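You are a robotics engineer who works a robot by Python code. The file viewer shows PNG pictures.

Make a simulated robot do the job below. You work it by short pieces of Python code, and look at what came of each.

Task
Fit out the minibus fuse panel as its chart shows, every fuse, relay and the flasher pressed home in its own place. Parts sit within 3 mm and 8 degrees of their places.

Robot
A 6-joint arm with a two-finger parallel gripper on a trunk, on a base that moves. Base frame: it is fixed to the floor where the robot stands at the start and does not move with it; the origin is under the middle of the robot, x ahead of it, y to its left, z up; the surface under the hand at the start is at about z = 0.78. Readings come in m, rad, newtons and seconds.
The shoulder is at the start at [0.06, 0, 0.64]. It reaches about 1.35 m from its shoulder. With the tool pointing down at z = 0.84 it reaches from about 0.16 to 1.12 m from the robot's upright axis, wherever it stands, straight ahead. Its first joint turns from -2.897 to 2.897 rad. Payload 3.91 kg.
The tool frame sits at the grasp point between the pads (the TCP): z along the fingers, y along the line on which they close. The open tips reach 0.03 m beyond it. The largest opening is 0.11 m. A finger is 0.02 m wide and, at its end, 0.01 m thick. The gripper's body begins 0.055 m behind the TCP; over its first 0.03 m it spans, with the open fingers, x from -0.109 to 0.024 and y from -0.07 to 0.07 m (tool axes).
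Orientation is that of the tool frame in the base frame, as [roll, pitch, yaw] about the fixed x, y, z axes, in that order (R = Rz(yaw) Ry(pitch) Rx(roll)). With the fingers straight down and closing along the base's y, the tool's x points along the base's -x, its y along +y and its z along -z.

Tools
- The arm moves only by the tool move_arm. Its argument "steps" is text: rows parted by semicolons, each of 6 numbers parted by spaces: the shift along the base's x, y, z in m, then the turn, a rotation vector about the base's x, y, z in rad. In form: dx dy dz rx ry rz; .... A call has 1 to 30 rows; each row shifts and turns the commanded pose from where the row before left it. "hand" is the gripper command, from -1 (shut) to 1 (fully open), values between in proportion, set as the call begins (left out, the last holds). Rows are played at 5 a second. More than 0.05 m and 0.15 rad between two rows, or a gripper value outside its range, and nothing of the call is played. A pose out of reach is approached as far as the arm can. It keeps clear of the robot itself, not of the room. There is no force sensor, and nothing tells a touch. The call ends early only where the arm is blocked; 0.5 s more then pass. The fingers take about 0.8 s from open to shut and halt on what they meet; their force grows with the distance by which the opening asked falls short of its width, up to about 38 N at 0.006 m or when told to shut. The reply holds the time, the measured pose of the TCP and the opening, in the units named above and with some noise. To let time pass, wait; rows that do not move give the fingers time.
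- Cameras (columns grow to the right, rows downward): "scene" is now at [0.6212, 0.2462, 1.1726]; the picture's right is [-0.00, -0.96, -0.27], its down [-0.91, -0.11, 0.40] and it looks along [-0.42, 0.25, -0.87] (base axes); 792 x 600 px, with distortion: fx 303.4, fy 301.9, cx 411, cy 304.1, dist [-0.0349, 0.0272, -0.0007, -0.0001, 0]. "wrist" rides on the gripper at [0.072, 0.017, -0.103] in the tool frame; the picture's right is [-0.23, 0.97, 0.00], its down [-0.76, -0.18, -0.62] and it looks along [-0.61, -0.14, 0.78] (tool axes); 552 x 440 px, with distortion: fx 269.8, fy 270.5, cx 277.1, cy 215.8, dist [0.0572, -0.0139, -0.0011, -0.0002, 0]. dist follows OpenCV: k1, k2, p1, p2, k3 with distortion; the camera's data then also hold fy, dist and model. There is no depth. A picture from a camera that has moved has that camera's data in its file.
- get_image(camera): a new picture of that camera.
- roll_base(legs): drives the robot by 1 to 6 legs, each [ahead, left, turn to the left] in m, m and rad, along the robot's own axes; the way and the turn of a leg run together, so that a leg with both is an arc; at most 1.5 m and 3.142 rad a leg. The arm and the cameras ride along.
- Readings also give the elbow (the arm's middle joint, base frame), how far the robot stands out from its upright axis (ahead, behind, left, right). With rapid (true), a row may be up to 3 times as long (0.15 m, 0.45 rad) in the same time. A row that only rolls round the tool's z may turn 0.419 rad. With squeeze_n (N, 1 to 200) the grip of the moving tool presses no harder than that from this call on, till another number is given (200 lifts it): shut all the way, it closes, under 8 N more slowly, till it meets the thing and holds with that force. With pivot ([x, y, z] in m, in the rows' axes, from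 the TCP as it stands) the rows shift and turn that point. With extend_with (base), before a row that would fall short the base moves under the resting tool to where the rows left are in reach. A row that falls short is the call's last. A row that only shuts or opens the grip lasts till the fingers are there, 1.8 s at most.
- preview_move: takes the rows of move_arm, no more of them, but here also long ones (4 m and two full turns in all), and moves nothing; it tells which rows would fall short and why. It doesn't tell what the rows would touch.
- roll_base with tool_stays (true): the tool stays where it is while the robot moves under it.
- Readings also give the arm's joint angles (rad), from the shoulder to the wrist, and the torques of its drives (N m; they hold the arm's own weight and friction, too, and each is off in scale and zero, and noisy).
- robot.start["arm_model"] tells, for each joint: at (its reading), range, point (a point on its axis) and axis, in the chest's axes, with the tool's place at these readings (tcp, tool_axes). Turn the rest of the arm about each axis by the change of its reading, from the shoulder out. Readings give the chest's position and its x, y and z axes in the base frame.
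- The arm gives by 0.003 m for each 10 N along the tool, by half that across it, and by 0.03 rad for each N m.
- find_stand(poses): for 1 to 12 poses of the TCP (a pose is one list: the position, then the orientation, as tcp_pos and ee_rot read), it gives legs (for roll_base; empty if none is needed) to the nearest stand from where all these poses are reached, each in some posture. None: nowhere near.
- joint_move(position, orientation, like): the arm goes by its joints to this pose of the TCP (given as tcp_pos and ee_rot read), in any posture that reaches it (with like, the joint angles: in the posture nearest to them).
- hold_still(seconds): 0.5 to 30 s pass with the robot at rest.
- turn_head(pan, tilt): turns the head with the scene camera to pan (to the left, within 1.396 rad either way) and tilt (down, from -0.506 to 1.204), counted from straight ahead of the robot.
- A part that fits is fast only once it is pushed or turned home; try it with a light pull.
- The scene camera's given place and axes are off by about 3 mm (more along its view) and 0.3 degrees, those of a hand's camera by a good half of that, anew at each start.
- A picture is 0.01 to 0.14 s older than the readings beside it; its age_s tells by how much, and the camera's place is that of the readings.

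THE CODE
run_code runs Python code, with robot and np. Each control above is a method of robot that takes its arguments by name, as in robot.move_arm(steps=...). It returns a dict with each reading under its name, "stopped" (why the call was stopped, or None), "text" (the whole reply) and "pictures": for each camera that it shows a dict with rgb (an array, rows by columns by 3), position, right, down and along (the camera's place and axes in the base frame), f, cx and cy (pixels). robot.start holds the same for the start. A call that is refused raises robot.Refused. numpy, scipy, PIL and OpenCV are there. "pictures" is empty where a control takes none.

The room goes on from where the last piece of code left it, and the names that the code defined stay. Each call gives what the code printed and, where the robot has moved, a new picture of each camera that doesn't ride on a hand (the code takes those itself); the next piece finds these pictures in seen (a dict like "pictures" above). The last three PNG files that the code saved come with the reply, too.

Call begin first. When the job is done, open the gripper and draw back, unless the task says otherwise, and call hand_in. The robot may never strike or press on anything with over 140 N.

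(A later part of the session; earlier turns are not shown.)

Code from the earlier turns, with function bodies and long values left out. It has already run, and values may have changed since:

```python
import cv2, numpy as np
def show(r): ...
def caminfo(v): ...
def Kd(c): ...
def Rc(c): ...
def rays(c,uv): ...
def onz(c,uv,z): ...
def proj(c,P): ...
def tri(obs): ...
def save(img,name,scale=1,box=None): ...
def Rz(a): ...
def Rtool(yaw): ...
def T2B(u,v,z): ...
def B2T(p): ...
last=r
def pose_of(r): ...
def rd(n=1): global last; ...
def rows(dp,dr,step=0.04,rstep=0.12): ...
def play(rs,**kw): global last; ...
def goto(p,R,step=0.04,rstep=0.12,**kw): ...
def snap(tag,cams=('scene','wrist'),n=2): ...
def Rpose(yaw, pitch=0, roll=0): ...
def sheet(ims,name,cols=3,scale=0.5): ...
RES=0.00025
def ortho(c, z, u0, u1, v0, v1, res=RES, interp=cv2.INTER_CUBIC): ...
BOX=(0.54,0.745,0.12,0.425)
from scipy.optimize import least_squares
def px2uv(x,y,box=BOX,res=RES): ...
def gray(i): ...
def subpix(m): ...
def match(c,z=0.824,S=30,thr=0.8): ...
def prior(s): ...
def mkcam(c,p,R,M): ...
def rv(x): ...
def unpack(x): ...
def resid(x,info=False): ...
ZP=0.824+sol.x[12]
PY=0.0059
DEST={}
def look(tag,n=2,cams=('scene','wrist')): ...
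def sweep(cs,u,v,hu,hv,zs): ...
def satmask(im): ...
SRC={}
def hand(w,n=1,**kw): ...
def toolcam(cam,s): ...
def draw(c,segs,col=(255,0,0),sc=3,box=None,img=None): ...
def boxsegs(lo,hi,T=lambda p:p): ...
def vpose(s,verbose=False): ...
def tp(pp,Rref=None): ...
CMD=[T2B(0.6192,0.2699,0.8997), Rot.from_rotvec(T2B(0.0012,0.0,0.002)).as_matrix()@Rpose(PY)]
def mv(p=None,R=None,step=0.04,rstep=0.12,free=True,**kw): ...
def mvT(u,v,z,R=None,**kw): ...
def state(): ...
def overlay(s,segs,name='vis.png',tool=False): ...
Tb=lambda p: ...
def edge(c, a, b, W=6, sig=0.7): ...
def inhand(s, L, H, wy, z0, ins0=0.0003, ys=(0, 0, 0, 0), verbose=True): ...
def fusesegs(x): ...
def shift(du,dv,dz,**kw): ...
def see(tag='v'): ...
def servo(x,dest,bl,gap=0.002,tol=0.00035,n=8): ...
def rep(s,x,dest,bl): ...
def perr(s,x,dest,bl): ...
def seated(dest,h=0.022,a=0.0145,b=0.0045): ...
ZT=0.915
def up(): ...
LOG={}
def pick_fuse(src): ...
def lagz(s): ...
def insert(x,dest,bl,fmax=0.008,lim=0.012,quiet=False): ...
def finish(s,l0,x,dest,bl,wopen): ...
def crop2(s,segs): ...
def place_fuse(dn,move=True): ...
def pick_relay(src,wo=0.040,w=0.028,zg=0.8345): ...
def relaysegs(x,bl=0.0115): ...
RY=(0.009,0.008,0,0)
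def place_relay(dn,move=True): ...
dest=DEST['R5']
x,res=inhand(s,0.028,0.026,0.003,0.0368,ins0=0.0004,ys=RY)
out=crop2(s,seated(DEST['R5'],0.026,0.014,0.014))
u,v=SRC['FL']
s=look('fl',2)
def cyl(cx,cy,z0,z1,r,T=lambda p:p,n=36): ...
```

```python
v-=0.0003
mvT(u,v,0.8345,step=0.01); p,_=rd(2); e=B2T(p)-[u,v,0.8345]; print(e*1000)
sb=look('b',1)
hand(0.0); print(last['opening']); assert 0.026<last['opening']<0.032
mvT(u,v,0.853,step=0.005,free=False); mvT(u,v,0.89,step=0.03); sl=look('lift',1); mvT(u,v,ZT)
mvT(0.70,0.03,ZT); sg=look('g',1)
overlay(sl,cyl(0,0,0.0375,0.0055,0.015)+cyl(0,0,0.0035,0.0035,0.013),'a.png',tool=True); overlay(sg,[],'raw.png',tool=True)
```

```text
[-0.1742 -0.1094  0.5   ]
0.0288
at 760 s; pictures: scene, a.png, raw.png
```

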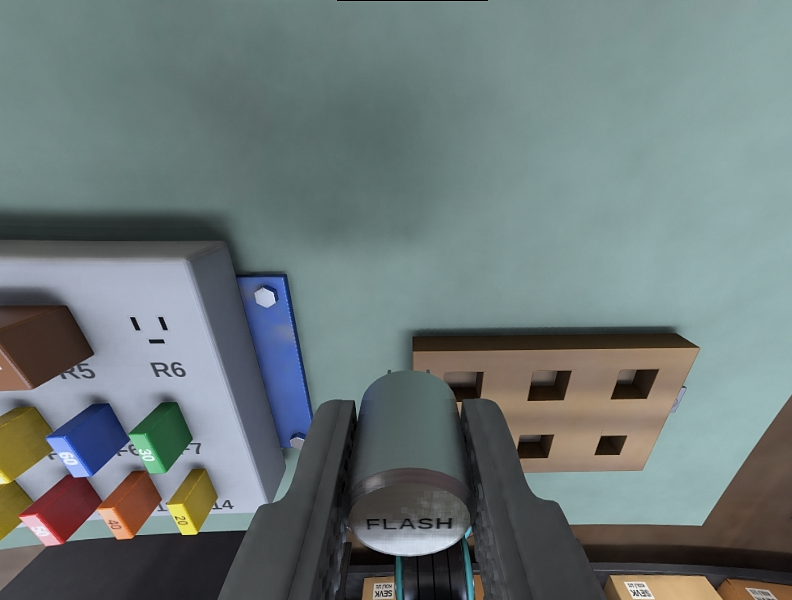

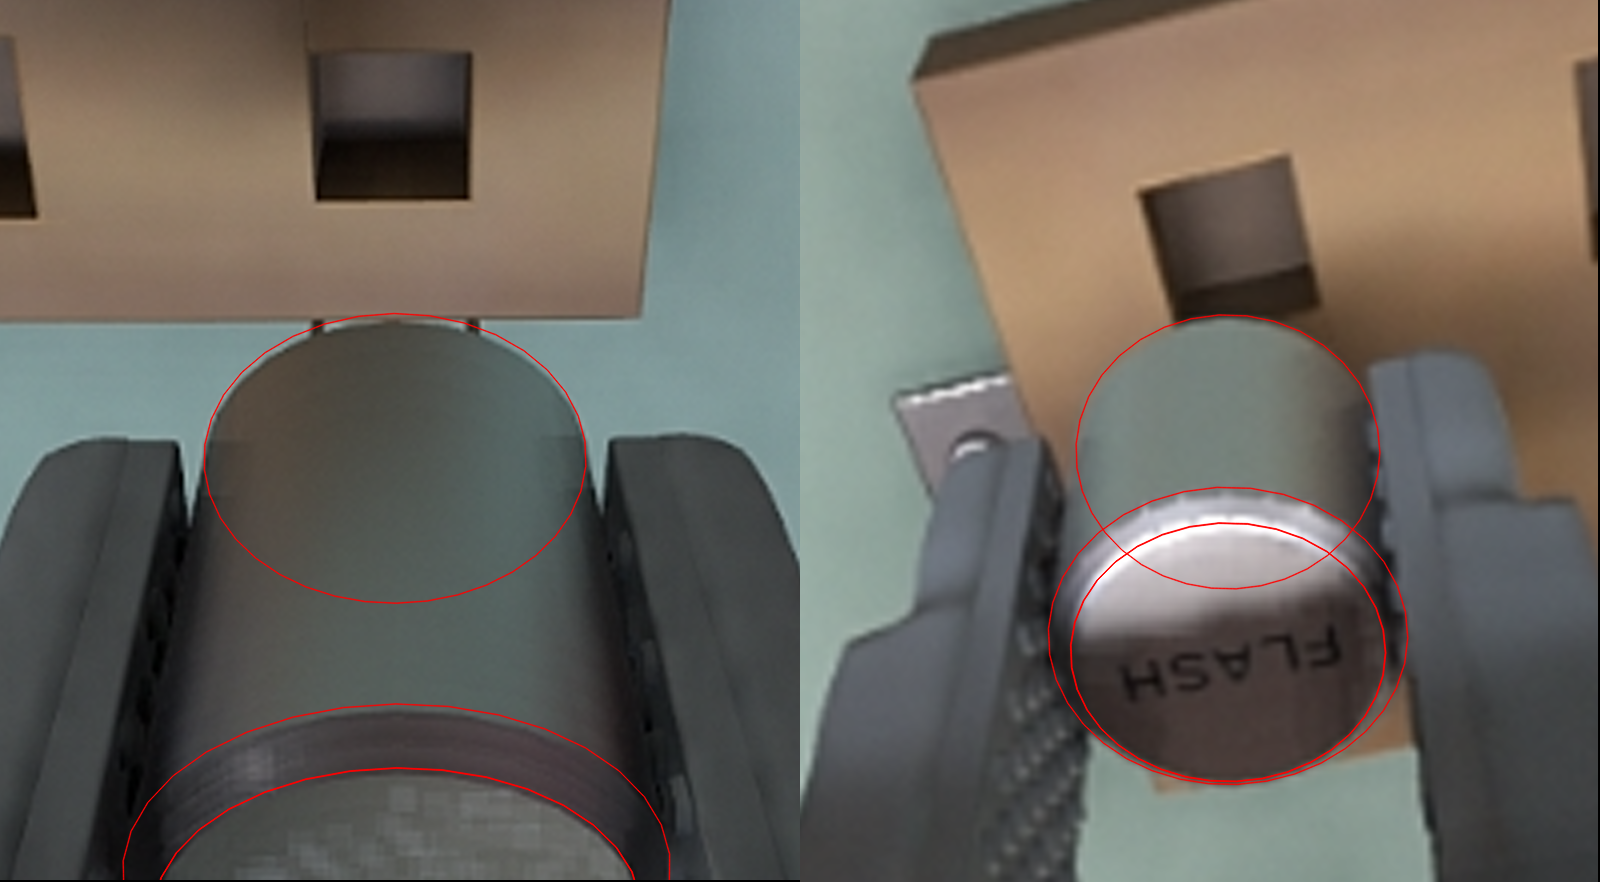

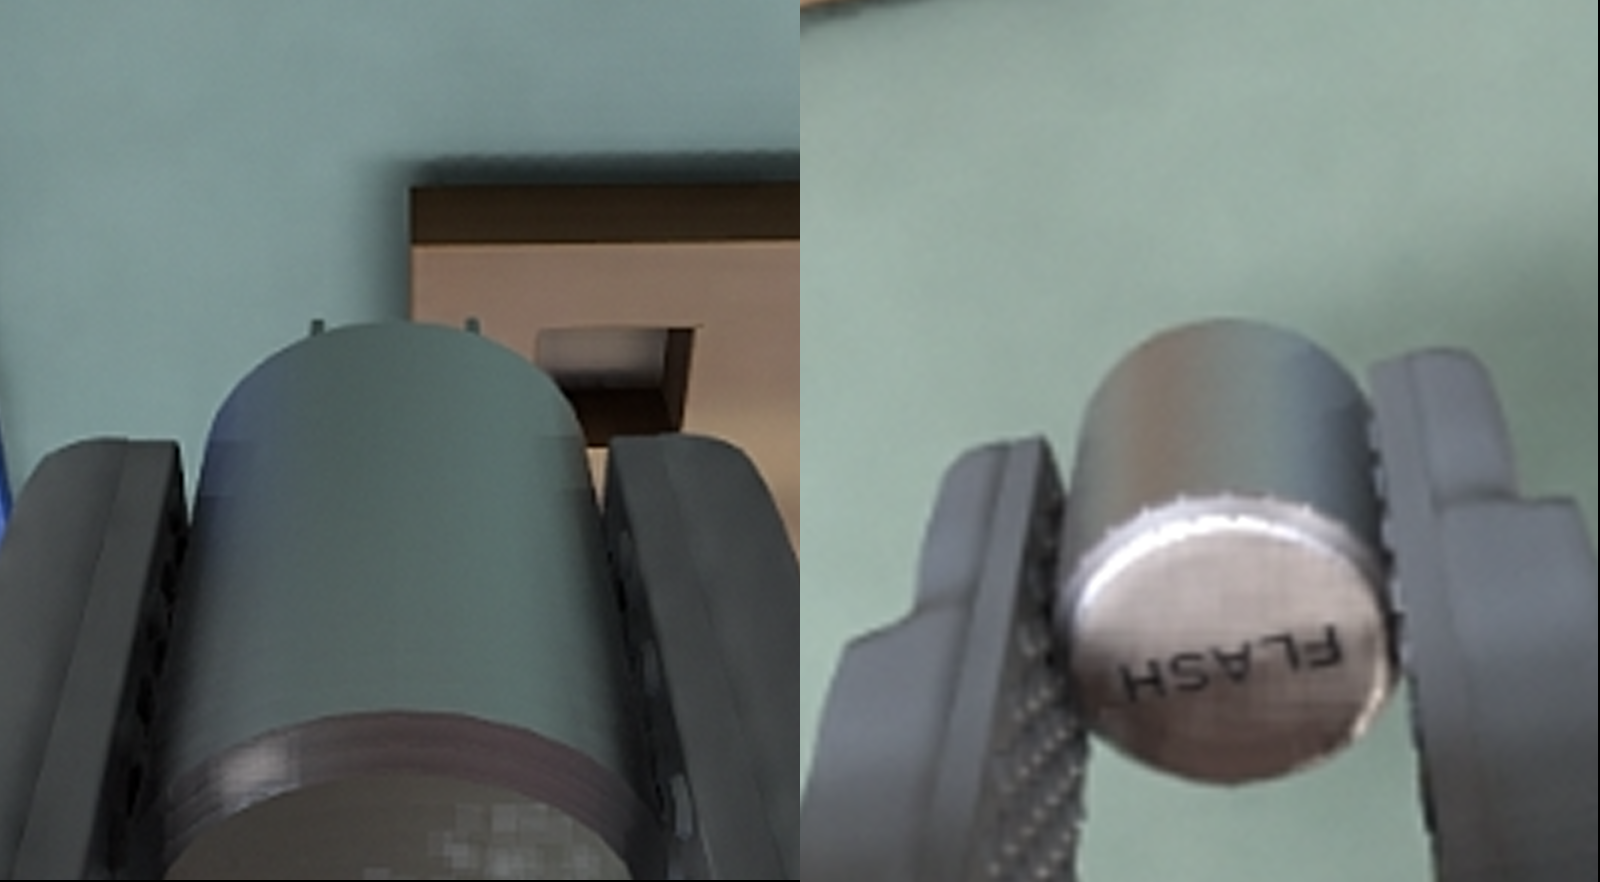

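```python
def flfit(ss):
    def cp(x,kind,t):
        r,z={'b':(x[3],x[2]),'t':(x[4],x[2]-x[5])}[kind]; return np.array([x[0]+r*np.cos(t),x[1]+r*np.sin(t),z])
    x=np.array([0.0002,0,0.0373,0.0147,0.013,0.034]); x0=x.copy()
    arcs=[('scene','b',np.pi,0.9),('scene','t',0,0.8),('scene','t',np.pi,0.7),('wrist','b',0.2,0.9),('wrist','t',np.pi+0.1,0.5)]
    for it in range(2):
        ms=[]
        for s in ss:
            for cam,kind,t0,w in arcs:
                c=toolcam(cam,s)
                for t in np.linspace(t0-w,t0+w,11):
                    m=edge(c,cp(x,kind,t-0.04),cp(x,kind,t+0.04),W=3 if it==0 else 2)
                    if m[2]>0.5: ms.append((c,kind,t,m))
        f=lambda x:np.r_[[(proj(c,cp(x,k,t))[0]-m[0])@m[1]/0.3 for c,k,t,m in ms],(x[3:]-x0[3:])/np.array([.0003,.0003,.0002])]
        so=least_squares(f,x,x_scale=0.001,loss='cauchy'); x=so.x
    print(x*1000,len(ms),np.median(abs(so.fun))*0.3); return x
xf=flfit([sl,sg])
def tool_ortho(c,z,h=0.018,res=0.0001):
    xs=np.arange(-h,h,res); X,Y=np.meshgrid(xs,-xs,indexing='ij'); P=np.stack([X,Y,np.full_like(X,z)],-1).reshape(-1,3)
    q=proj(c,P).astype(np.float32).reshape(*X.shape,2); return cv2.remap(c['rgb'],q[...,0],q[...,1],cv2.INTER_CUBIC)
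ims=[tool_ortho(toolcam(cam,sg),xf[2]-xf[5]) for cam in('scene','wrist')]
for i in ims:
    for yy in(160,180,200): i[yy,::4]=(255,0,0)
    i[::4,180]=(255,0,0)
sheet(ims,'o.png',2,2)
pins=[]
for cx,cy,hx,hy in[(-.0035,.0065,.00315,.0004),(-.0035,-.0065,.00315,.0004),(.0065,0,.0004,.00315)]:
    pins+=boxsegs((xf[0]+cx-hx,xf[1]+cy-hy,xf[2]),(xf[0]+cx+hx,xf[1]+cy+hy,xf[2]+0.011))
overlay(sg,pins+cyl(xf[0],xf[1],xf[2],xf[2],xf[3])+cyl(xf[0],xf[1],xf[2]-xf[5],xf[2]-xf[5],xf[4]),tool=True)
```

```text
[ 0.0032 -0.0223 36.664  14.9421 12.9341 33.4894] 100 0.12453463539893445
at 760 s; pictures: o.png, vis.png
```

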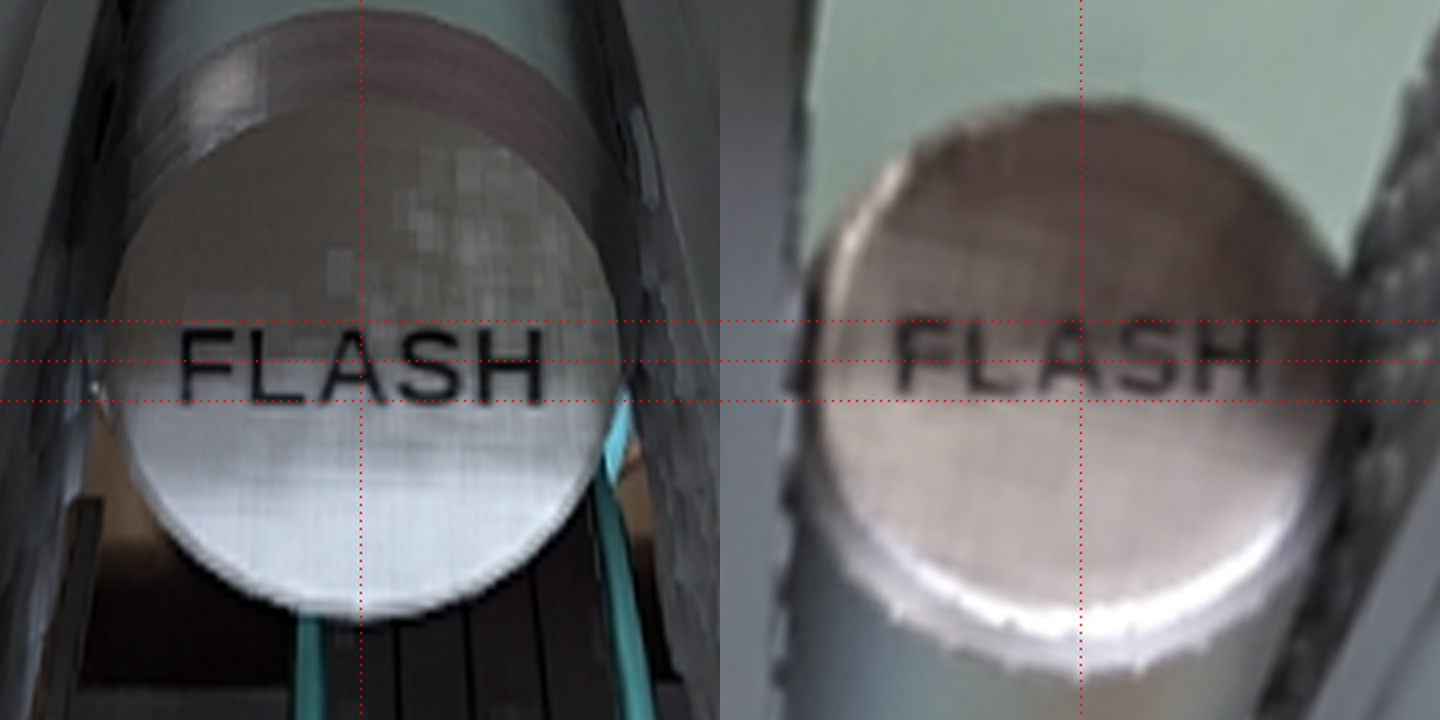

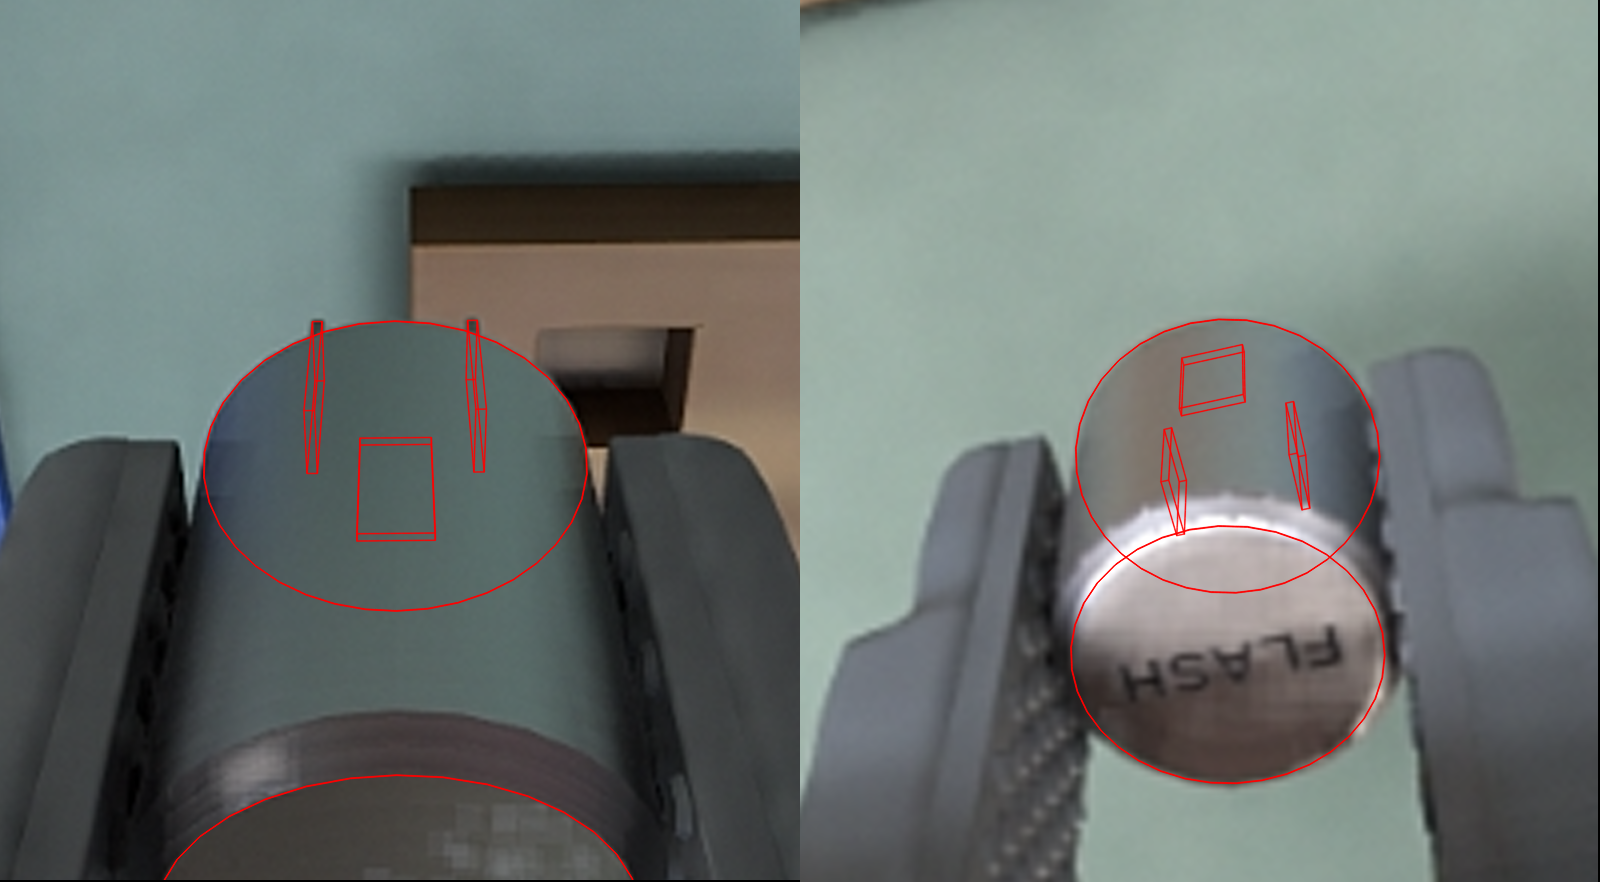

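```python
x=np.array([xf[0],xf[2]]); dest=DEST['R6']
mvT(*dest,ZT); mvT(*dest,0.885,step=0.02)
s,l0=insert(x,dest,0.011,fmax=0.009,lim=0.014)
overlay(s,cyl(*dest,ZP,ZP+0.032,0.015,Tb))
```

```text
servo [-0.34  0.42 26.69] [-2.64 -0.25 -2.66] [0, 4]
 servo [ 0.08 -0.09 12.39] [-2.04 -0.7  -3.07] [0, 3]
  h 9.74 lag 0.4 uv [-0.36  0.09];  h 7.02 lag 0.6 uv [-0.21 -0.21];  h 4.16 lag 0.8 uv [-0.14 -0.23];  h 0.74 lag 0.3 uv [-0.01 -0.06];  h 0.73 lag 2.3 uv [-0.   -0.07];  h 0.72 lag 4.3 uv [-0.   -0.07];  h 0.71 lag 6.3 uv [ 0.   -0.07];  h 0.71 lag 8.3 uv [ 0.01 -0.07];  h 0.70 lag 10.3 uv [ 0.02 -0.07];  h 0.60 lag 12.2 uv [ 0.1  -0.03];  h 0.63 lag 14.2 uv [ 0.09 -0.06];
Traceback (most recent call last):
  File "code49", line 4, in <module>
    s,l0=insert(x,dest,0.011,fmax=0.009,lim=0.014)
         ~~~~~~^^^^^^^^^^^^^^^^^^^^^^^^^^^^^^^^^^^
  File "code29", line 23, in insert
    if lag>lim: print(); raise RuntimeError('stuck at %.1f mm'%(e[2]*1000))
                         ^^^^^^^^^^^^^^^^^^^^^^^^^^^^^^^^^^^^^^^^^^^^^^^^^^
RuntimeError: stuck at 0.6 mm
at 777 s; pictures: scene
```

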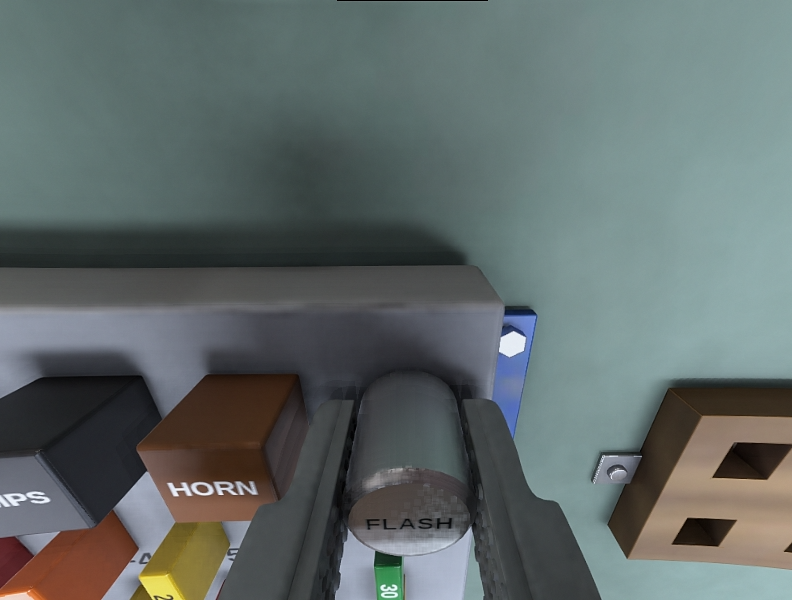

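```python
s=see(); print(s['nm'],s['dv']*1000); rep(s,x,dest,0.011)
shift(0,0,0.0135,step=0.003); s=see(); rep(s,x,dest,0.011); print(s['nm'],s['dv']*1000); sA=s
flfit([s])
shift(0,0,0.0016,step=0.003); s=see(); rep(s,x,dest,0.011)
overlay(sA,cyl(*dest,ZP,ZP+0.032,0.015,Tb)); overlay(sA,[],'raw.png')
```

```text
[0, 3] [-0.2754  0.0084 -0.517  -0.1    -0.0346  0.0533]
err [ 0.09 -0.06  0.63] lag [-0.22  0.14 12.91] rot [ 0.48 -0.37 -2.68] open 0.0288 tq [2.2, -5.92, 0.93, -5.0, -0.79, -0.26, 0.01]
err [ 0.11 -0.14  0.62] lag [-0.24  0.08 -0.59] rot [ 0.19 -1.08 -2.56] open 0.0288 tq [0.47, -22.27, 0.59, -20.73, -0.43, 1.24, -0.03]
[0, 3] [-0.2701  0.0361 -0.5029 -0.1068 -0.0384  0.0734]
[ 0.0848  0.1332 36.4431 15.0559 12.9032 33.2403] 50 0.1512466468288403
err [ 0.1  -0.14  0.62] lag [-0.21  0.08 -2.19] rot [ 0.19 -0.16 -2.44] open 0.0288 tq [2.31, -23.01, 0.35, -23.61, -0.48, 0.28, 0.01]
at 780 s; pictures: scene, vis.png, raw.png
```

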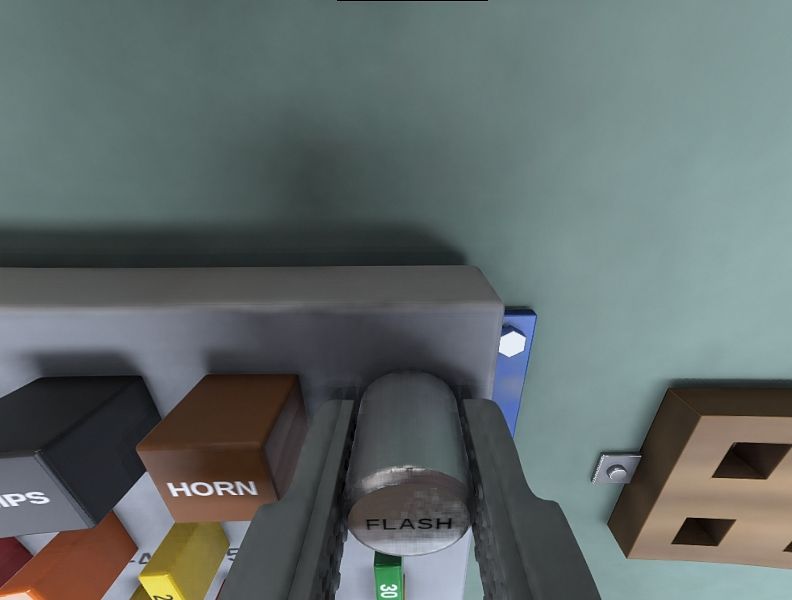

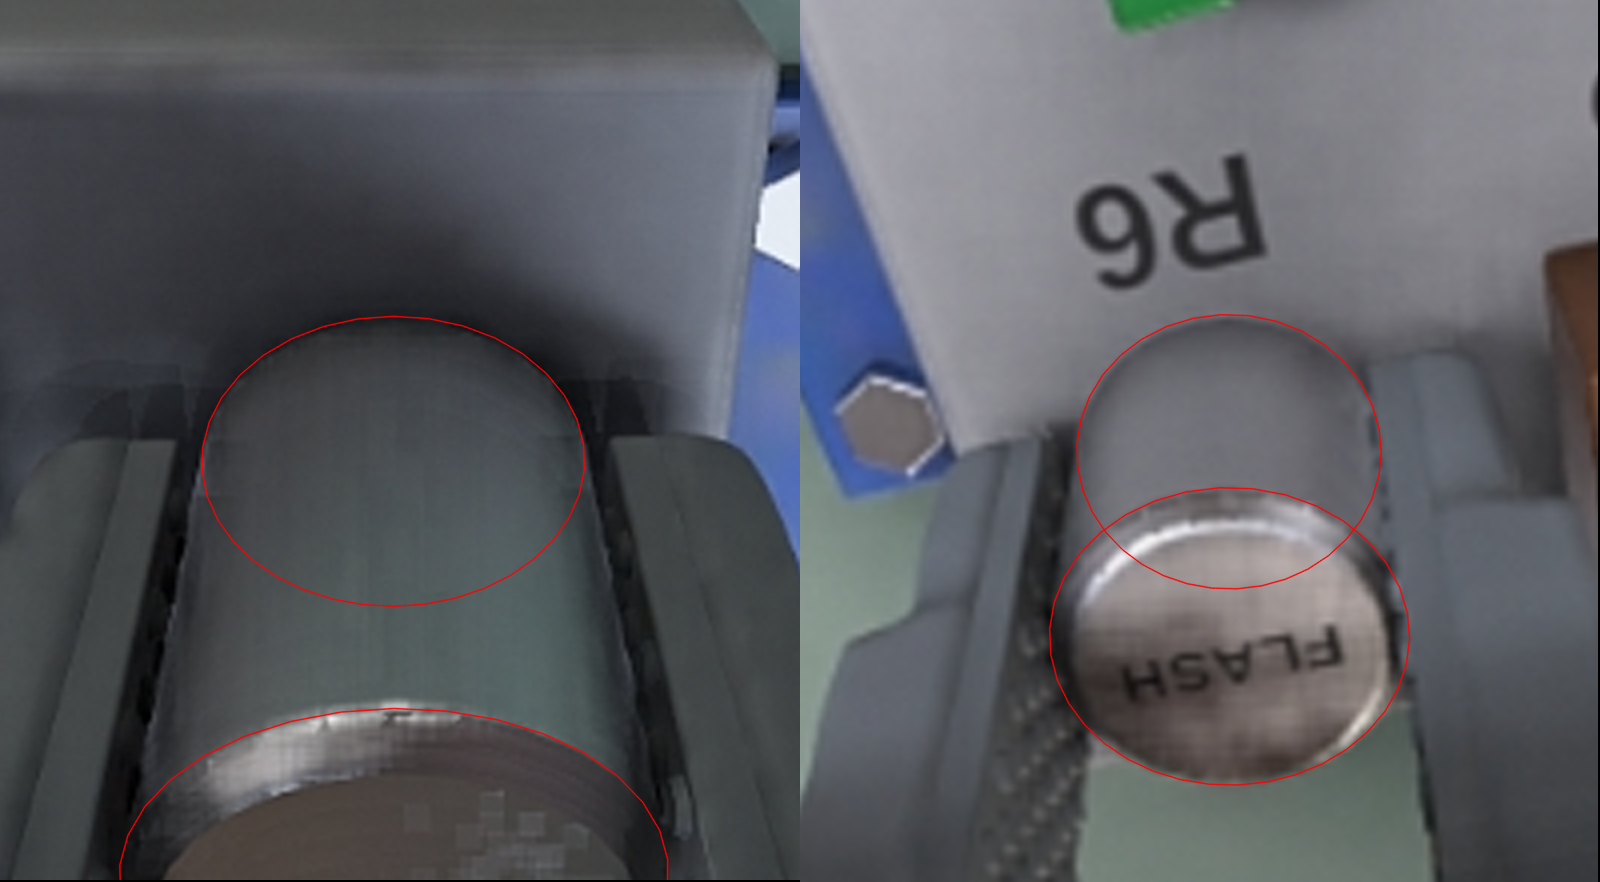

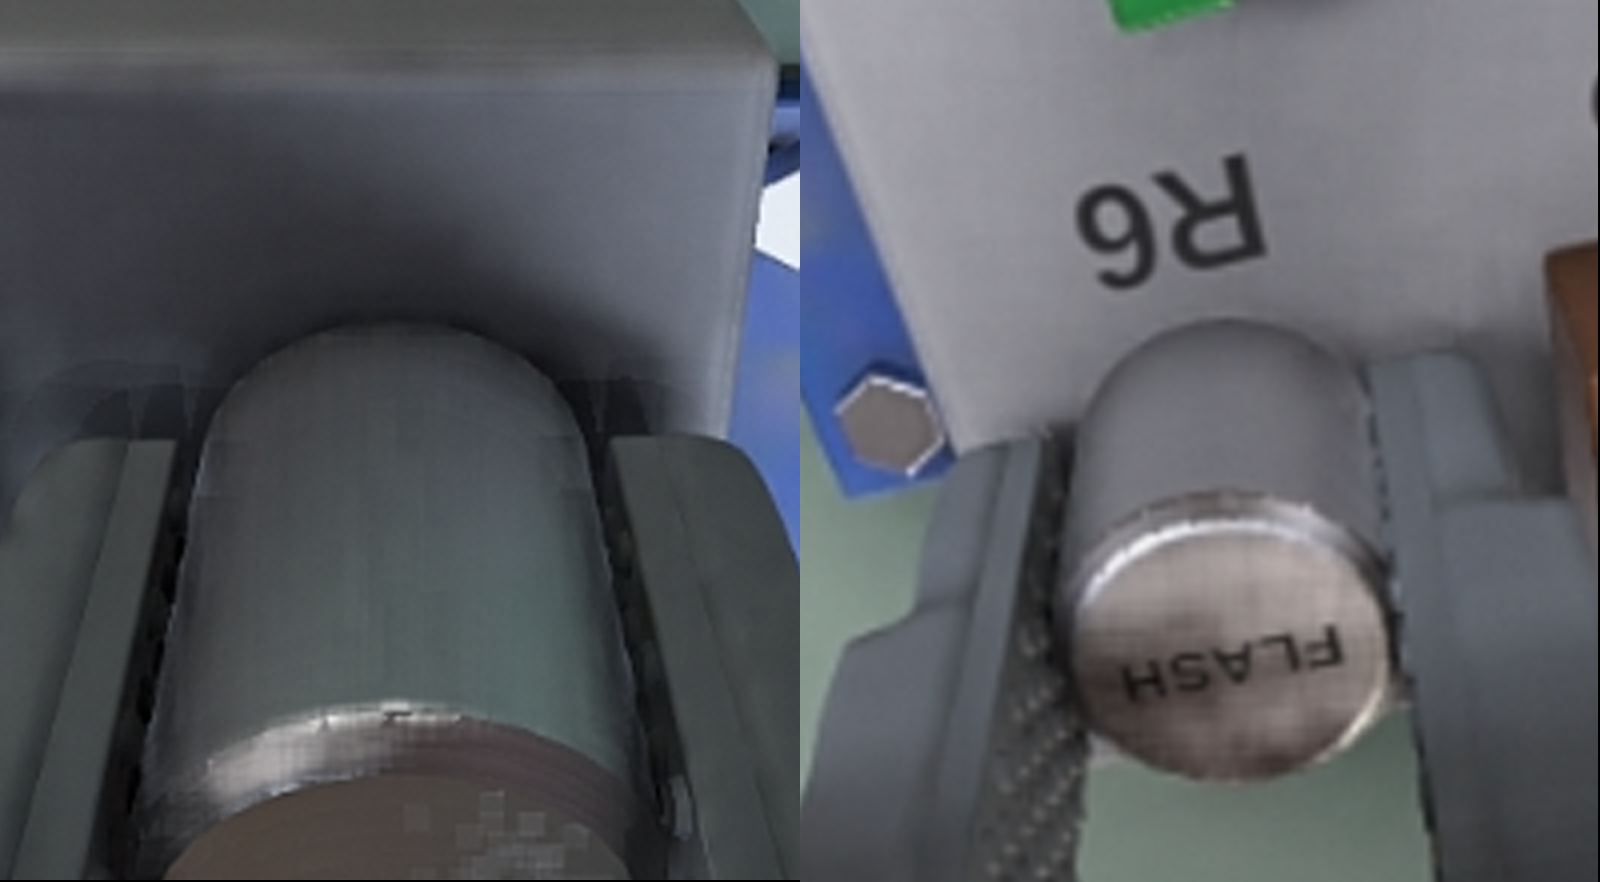

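```python
print('tray rest: fitted bottom z',B2T(sb['pp'][0])[2]-xf[2])
shift(0,0,0.0011,step=0.003); s=see(); rep(s,x,dest,0.011)
shift(0,0,-0.010,step=0.003); s=see(); rep(s,x,dest,0.011)
shift(0,0,lagz(s)+0.0013-0.0005,step=0.003); s=see(); rep(s,x,dest,0.011)
hand(0.037,2); s=see(); rep(s,x,dest,0.011)
shift(0,0,0.045,step=0.01); s=see(); overlay(s,cyl(*dest,ZP,ZP+0.032,0.015,Tb))
```

```text
tray rest: fitted bottom z 0.7980099200043225
err [ 0.1  -0.14  0.63] lag [-0.24  0.08 -3.29] rot [ 0.25 -1.05 -2.54] open 0.0288 tq [1.26, -24.83, 0.19, -23.53, -0.59, 1.56, 0.09]
err [ 0.1  -0.13  0.61] lag [-0.22  0.08  6.7 ] rot [ 0.34 -0.48 -2.5 ] open 0.0288 tq [1.95, -13.76, 0.43, -14.08, -0.51, -0.29, -0.02]
err [ 0.1  -0.13  0.62] lag [-0.2   0.09 -0.8 ] rot [ 0.24 -0.13 -2.44] open 0.0288 tq [2.05, -21.96, 0.34, -21.83, -0.65, 0.0, 0.07]
err [ 0.14 -0.38  0.87] lag [-0.09 -0.09 -0.55] rot [-1.16  1.5  -2.89] open 0.0366 tq [-0.17, -20.87, 0.33, -21.32, -0.04, 0.01, -0.04]
at 787 s; pictures: scene, vis.png
```

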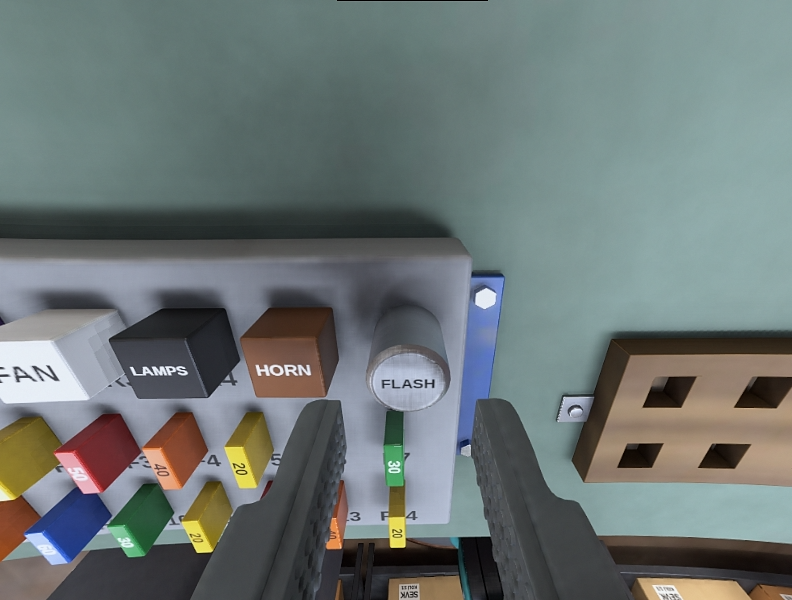

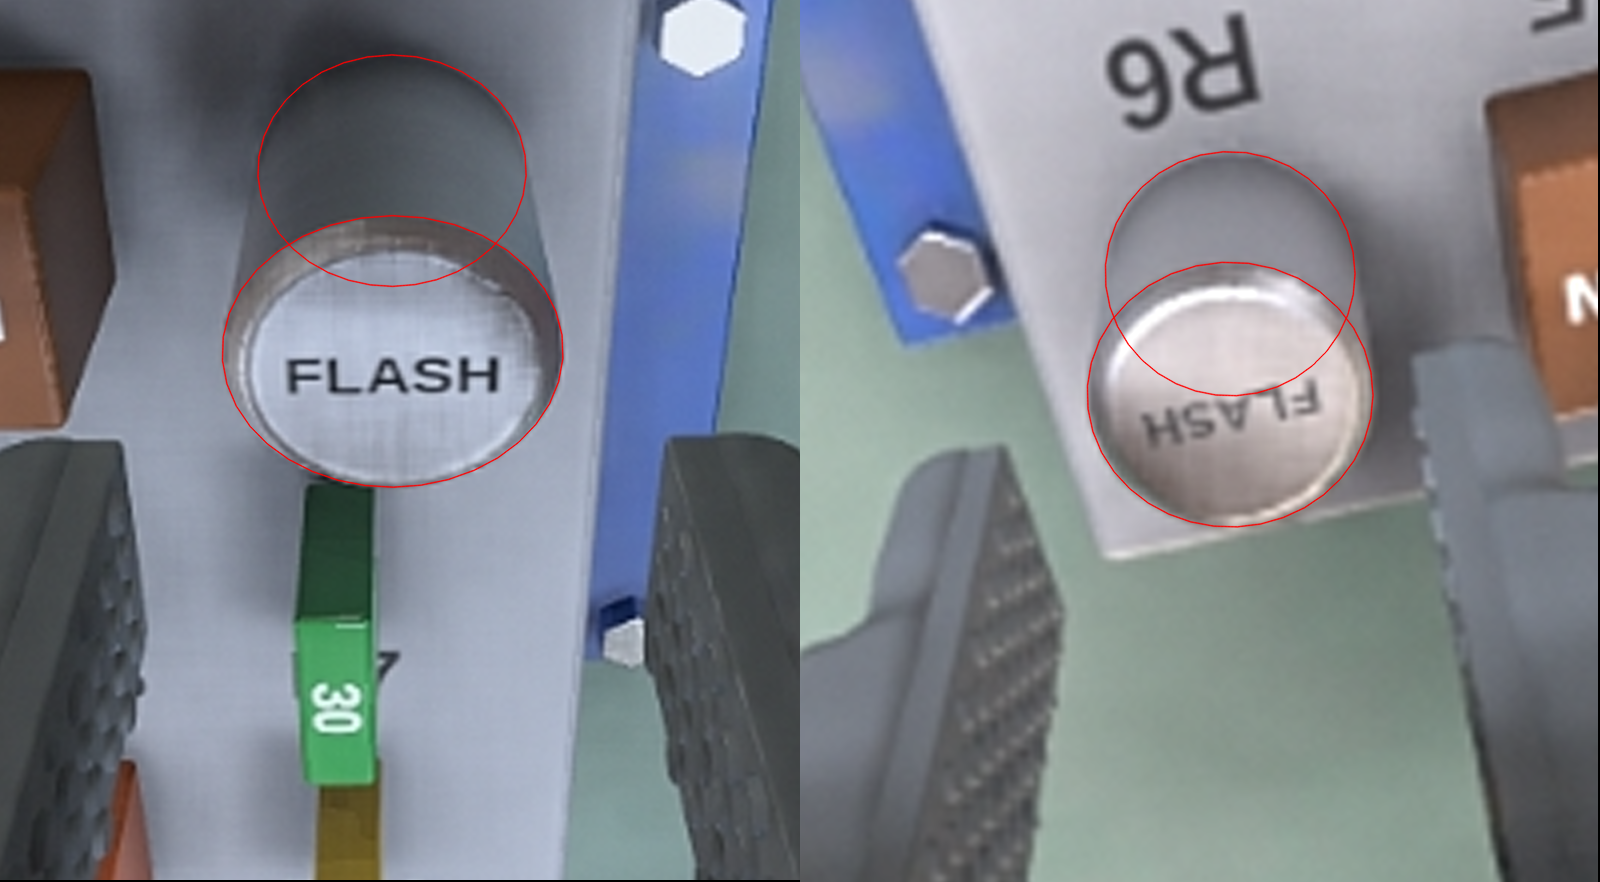

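```python
p=B2T(CMD[0]); mvT(p[0],p[1],0.98); hand(0.11)
FV=[]
for u_,v_,z_,pt in[(0.63,0.20,0.99,-0.2),(0.63,0.34,0.99,-0.2),(0.57,0.27,0.99,-0.2),(0.60,0.27,1.0,-0.3)]:
    mvT(u_,v_,z_,R=Rpose(PY,pt)); FV.append(see())
cs=[s['cscene'] for s in FV]; print([s['nm'] for s in FV])
for k in ['F%d'%i for i in range(1,15)]+['R%d'%i for i in range(1,7)]:
    H=0.022 if k[0]=='F' else (0.034 if k=='R6' else 0.026)
    z,sc=sweep(cs,*DEST[k],*((0.008,0.0035) if k[0]=='F' else (0.005,0.010)),ZP+H+np.arange(-0.006,0.008,0.00025)); print(k,'top over expected %.2f mm'%((z-ZP-H)*1000),round(sc,2),end=' | ')
o=ortho(cs[3],lambda U,V:np.where(U>0.665,np.where(V<0.178,ZP+0.034,ZP+0.026),ZP+0.022),*BOX)
for k,d_ in DEST.items():
    xx=int(round((BOX[3]-d_[1])/RES)); yy=int(round((BOX[1]-d_[0])/RES)); a,b=(18,58) if k[0]=='F' else (56,56)
    if k=='R6': cv2.circle(o,(xx,yy),60,(255,0,255),1)
    else: cv2.rectangle(o,(xx-a,yy-b),(xx+a,yy+b),(255,0,255),1)
save(o,'o.png'); save(FV[3]['scene'],'s.png',2,(170,130,650,450))
mvT(0.60,0.45,1.12); robot.turn_head(pan=0.2,tilt=-0.5); cc=robot.get_image(camera='scene')['pictures']['scene']
```

```text
[[7, 10], [7, 13], [16, 18], [13, 14]]
F1 top over expected 0.00 mm 0.97 | F2 top over expected 0.00 mm 0.94 | F3 top over expected 0.00 mm 0.92 | F4 top over expected -0.25 mm 0.91 | F5 top over expected -0.25 mm 0.95 | F6 top over expected -0.25 mm 0.93 | F7 top over expected -0.25 mm 0.9 | F8 top over expected 0.00 mm 0.95 | F9 top over expected 0.00 mm 0.96 | F10 top over expected 0.00 mm 0.95 | F11 top over expected 0.00 mm 0.95 | F12 top over expected -0.25 mm 0.88 | F13 top over expected -0.25 mm 0.93 | F14 top over expected -0.25 mm 0.93 | R1 top over expected 0.00 mm 0.96 | R2 top over expected 0.00 mm 0.97 | R3 top over expected 0.00 mm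 0.98 | R4 top over expected 0.00 mm 0.96 | R5 top over expected 0.00 mm 0.95 | R6 top over expected 0.50 mm 0.9 |
at 799 s; pictures: scene, o.png, s.png
```

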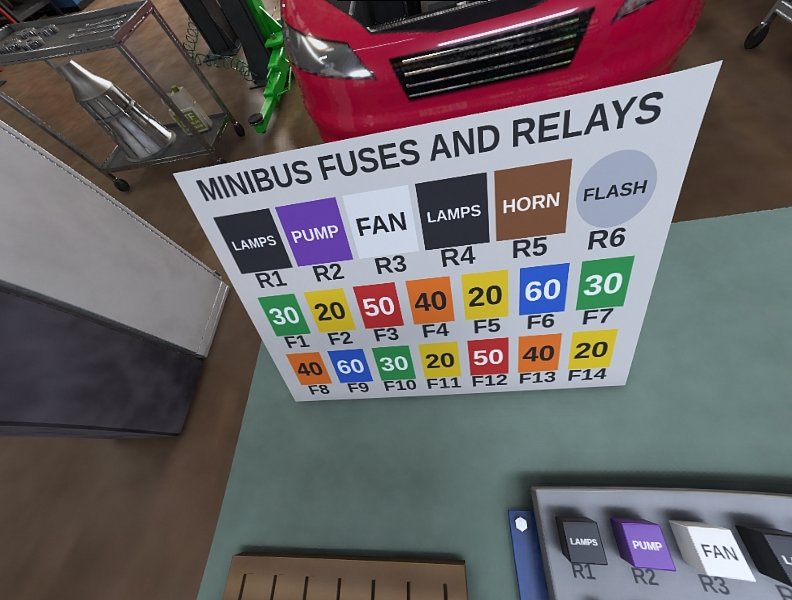

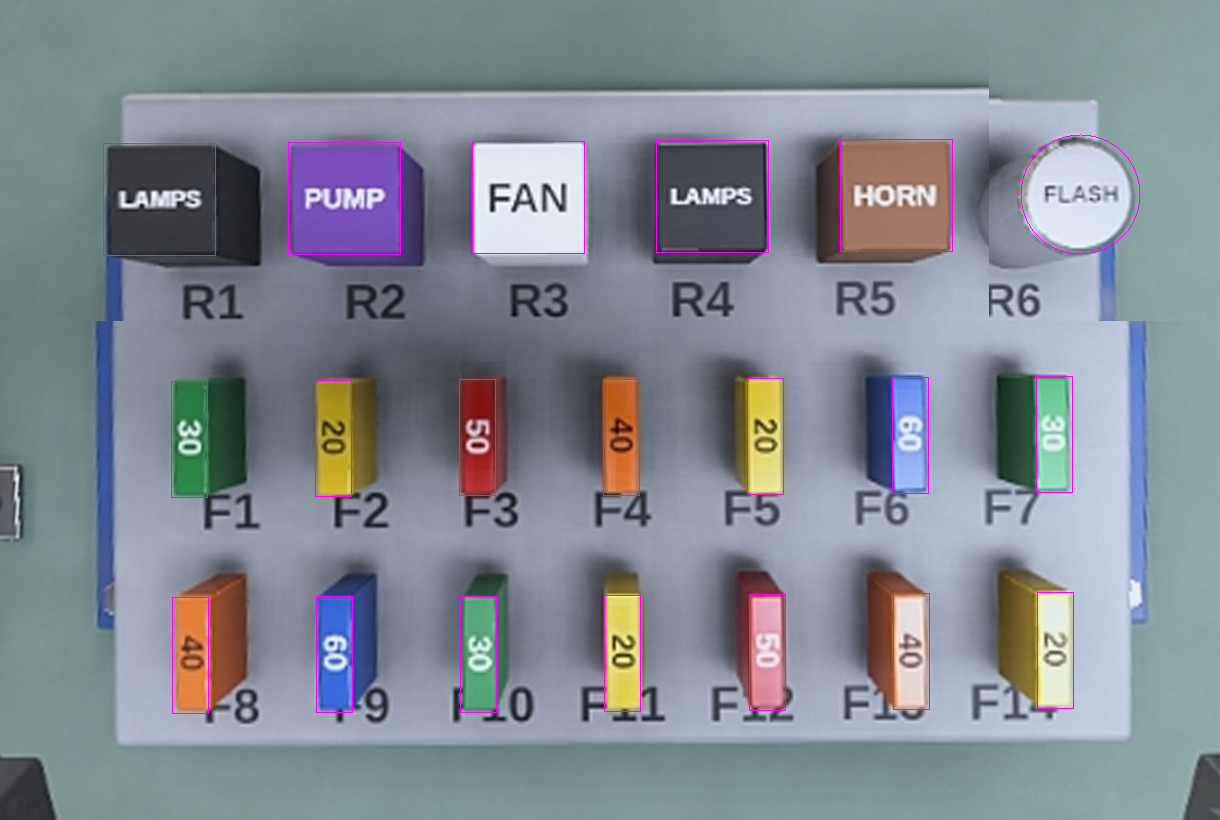

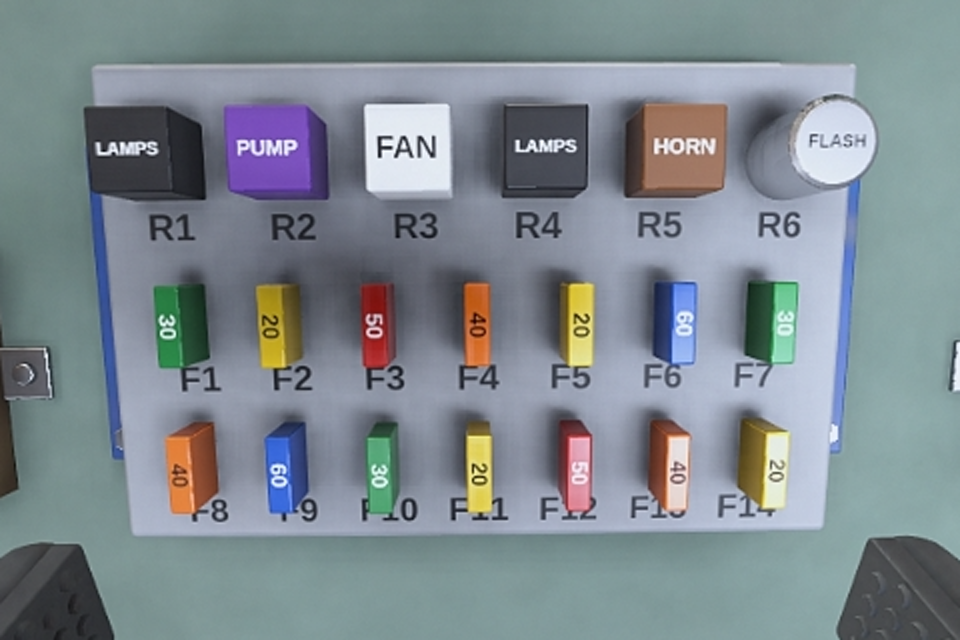

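```python
robot.turn_head(pan=0.0,tilt=0.2); last=robot.hold_still(seconds=0.5)
mvT(0.56,0.27,1.13); r=robot.hold_still(seconds=2); print(r['text'])
```

```text
t: 804.2
tcp_pos: [0.4454, 0.4342, 1.1302]
ee_rot: [-3.14, -0.002, -2.811]
opening: 0.11
joint angles: [-0.848, -0.014, 0.0, 1.48, -0.002, 1.676, 0.517]
joint torques: [-0.31, -14.56, 0.93, -21.04, -0.14, 0.03, 0.09]
elbow: [0.0852, 0.0289, 1.2324]
robot x, y, heading: [0.0015, 0.0015, 0.002]
stands out: [0.569, 0.305, 0.506, 0.305]
chest position: [0.0618, 0.001, 0.6402]
chest axes: [[1.0, 0.0, -0.0023], [0.0, 1.0, -0.0015], [0.0023, 0.0015, 1.0]]
head pan, tilt: [0.002, 0.199]
at 804 s; pictures: scene
```

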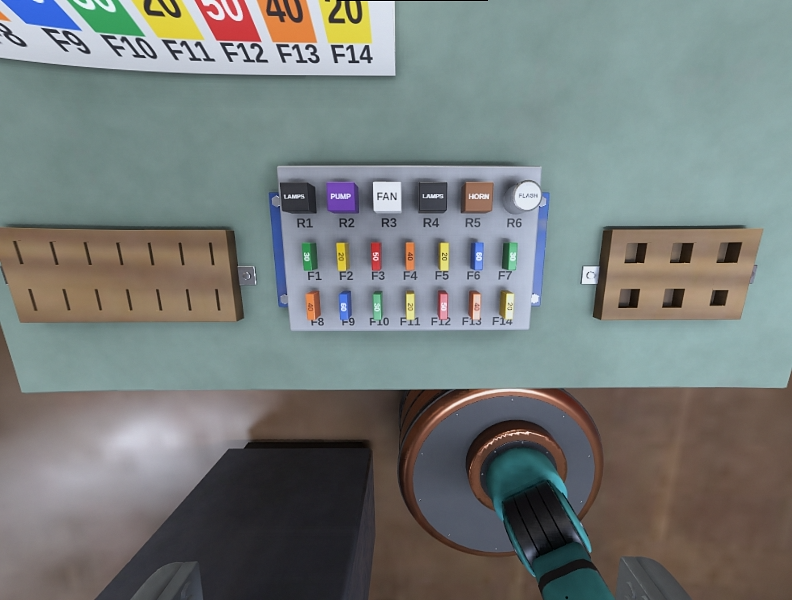

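Request:
hand_in()

```text
Handed in.
```

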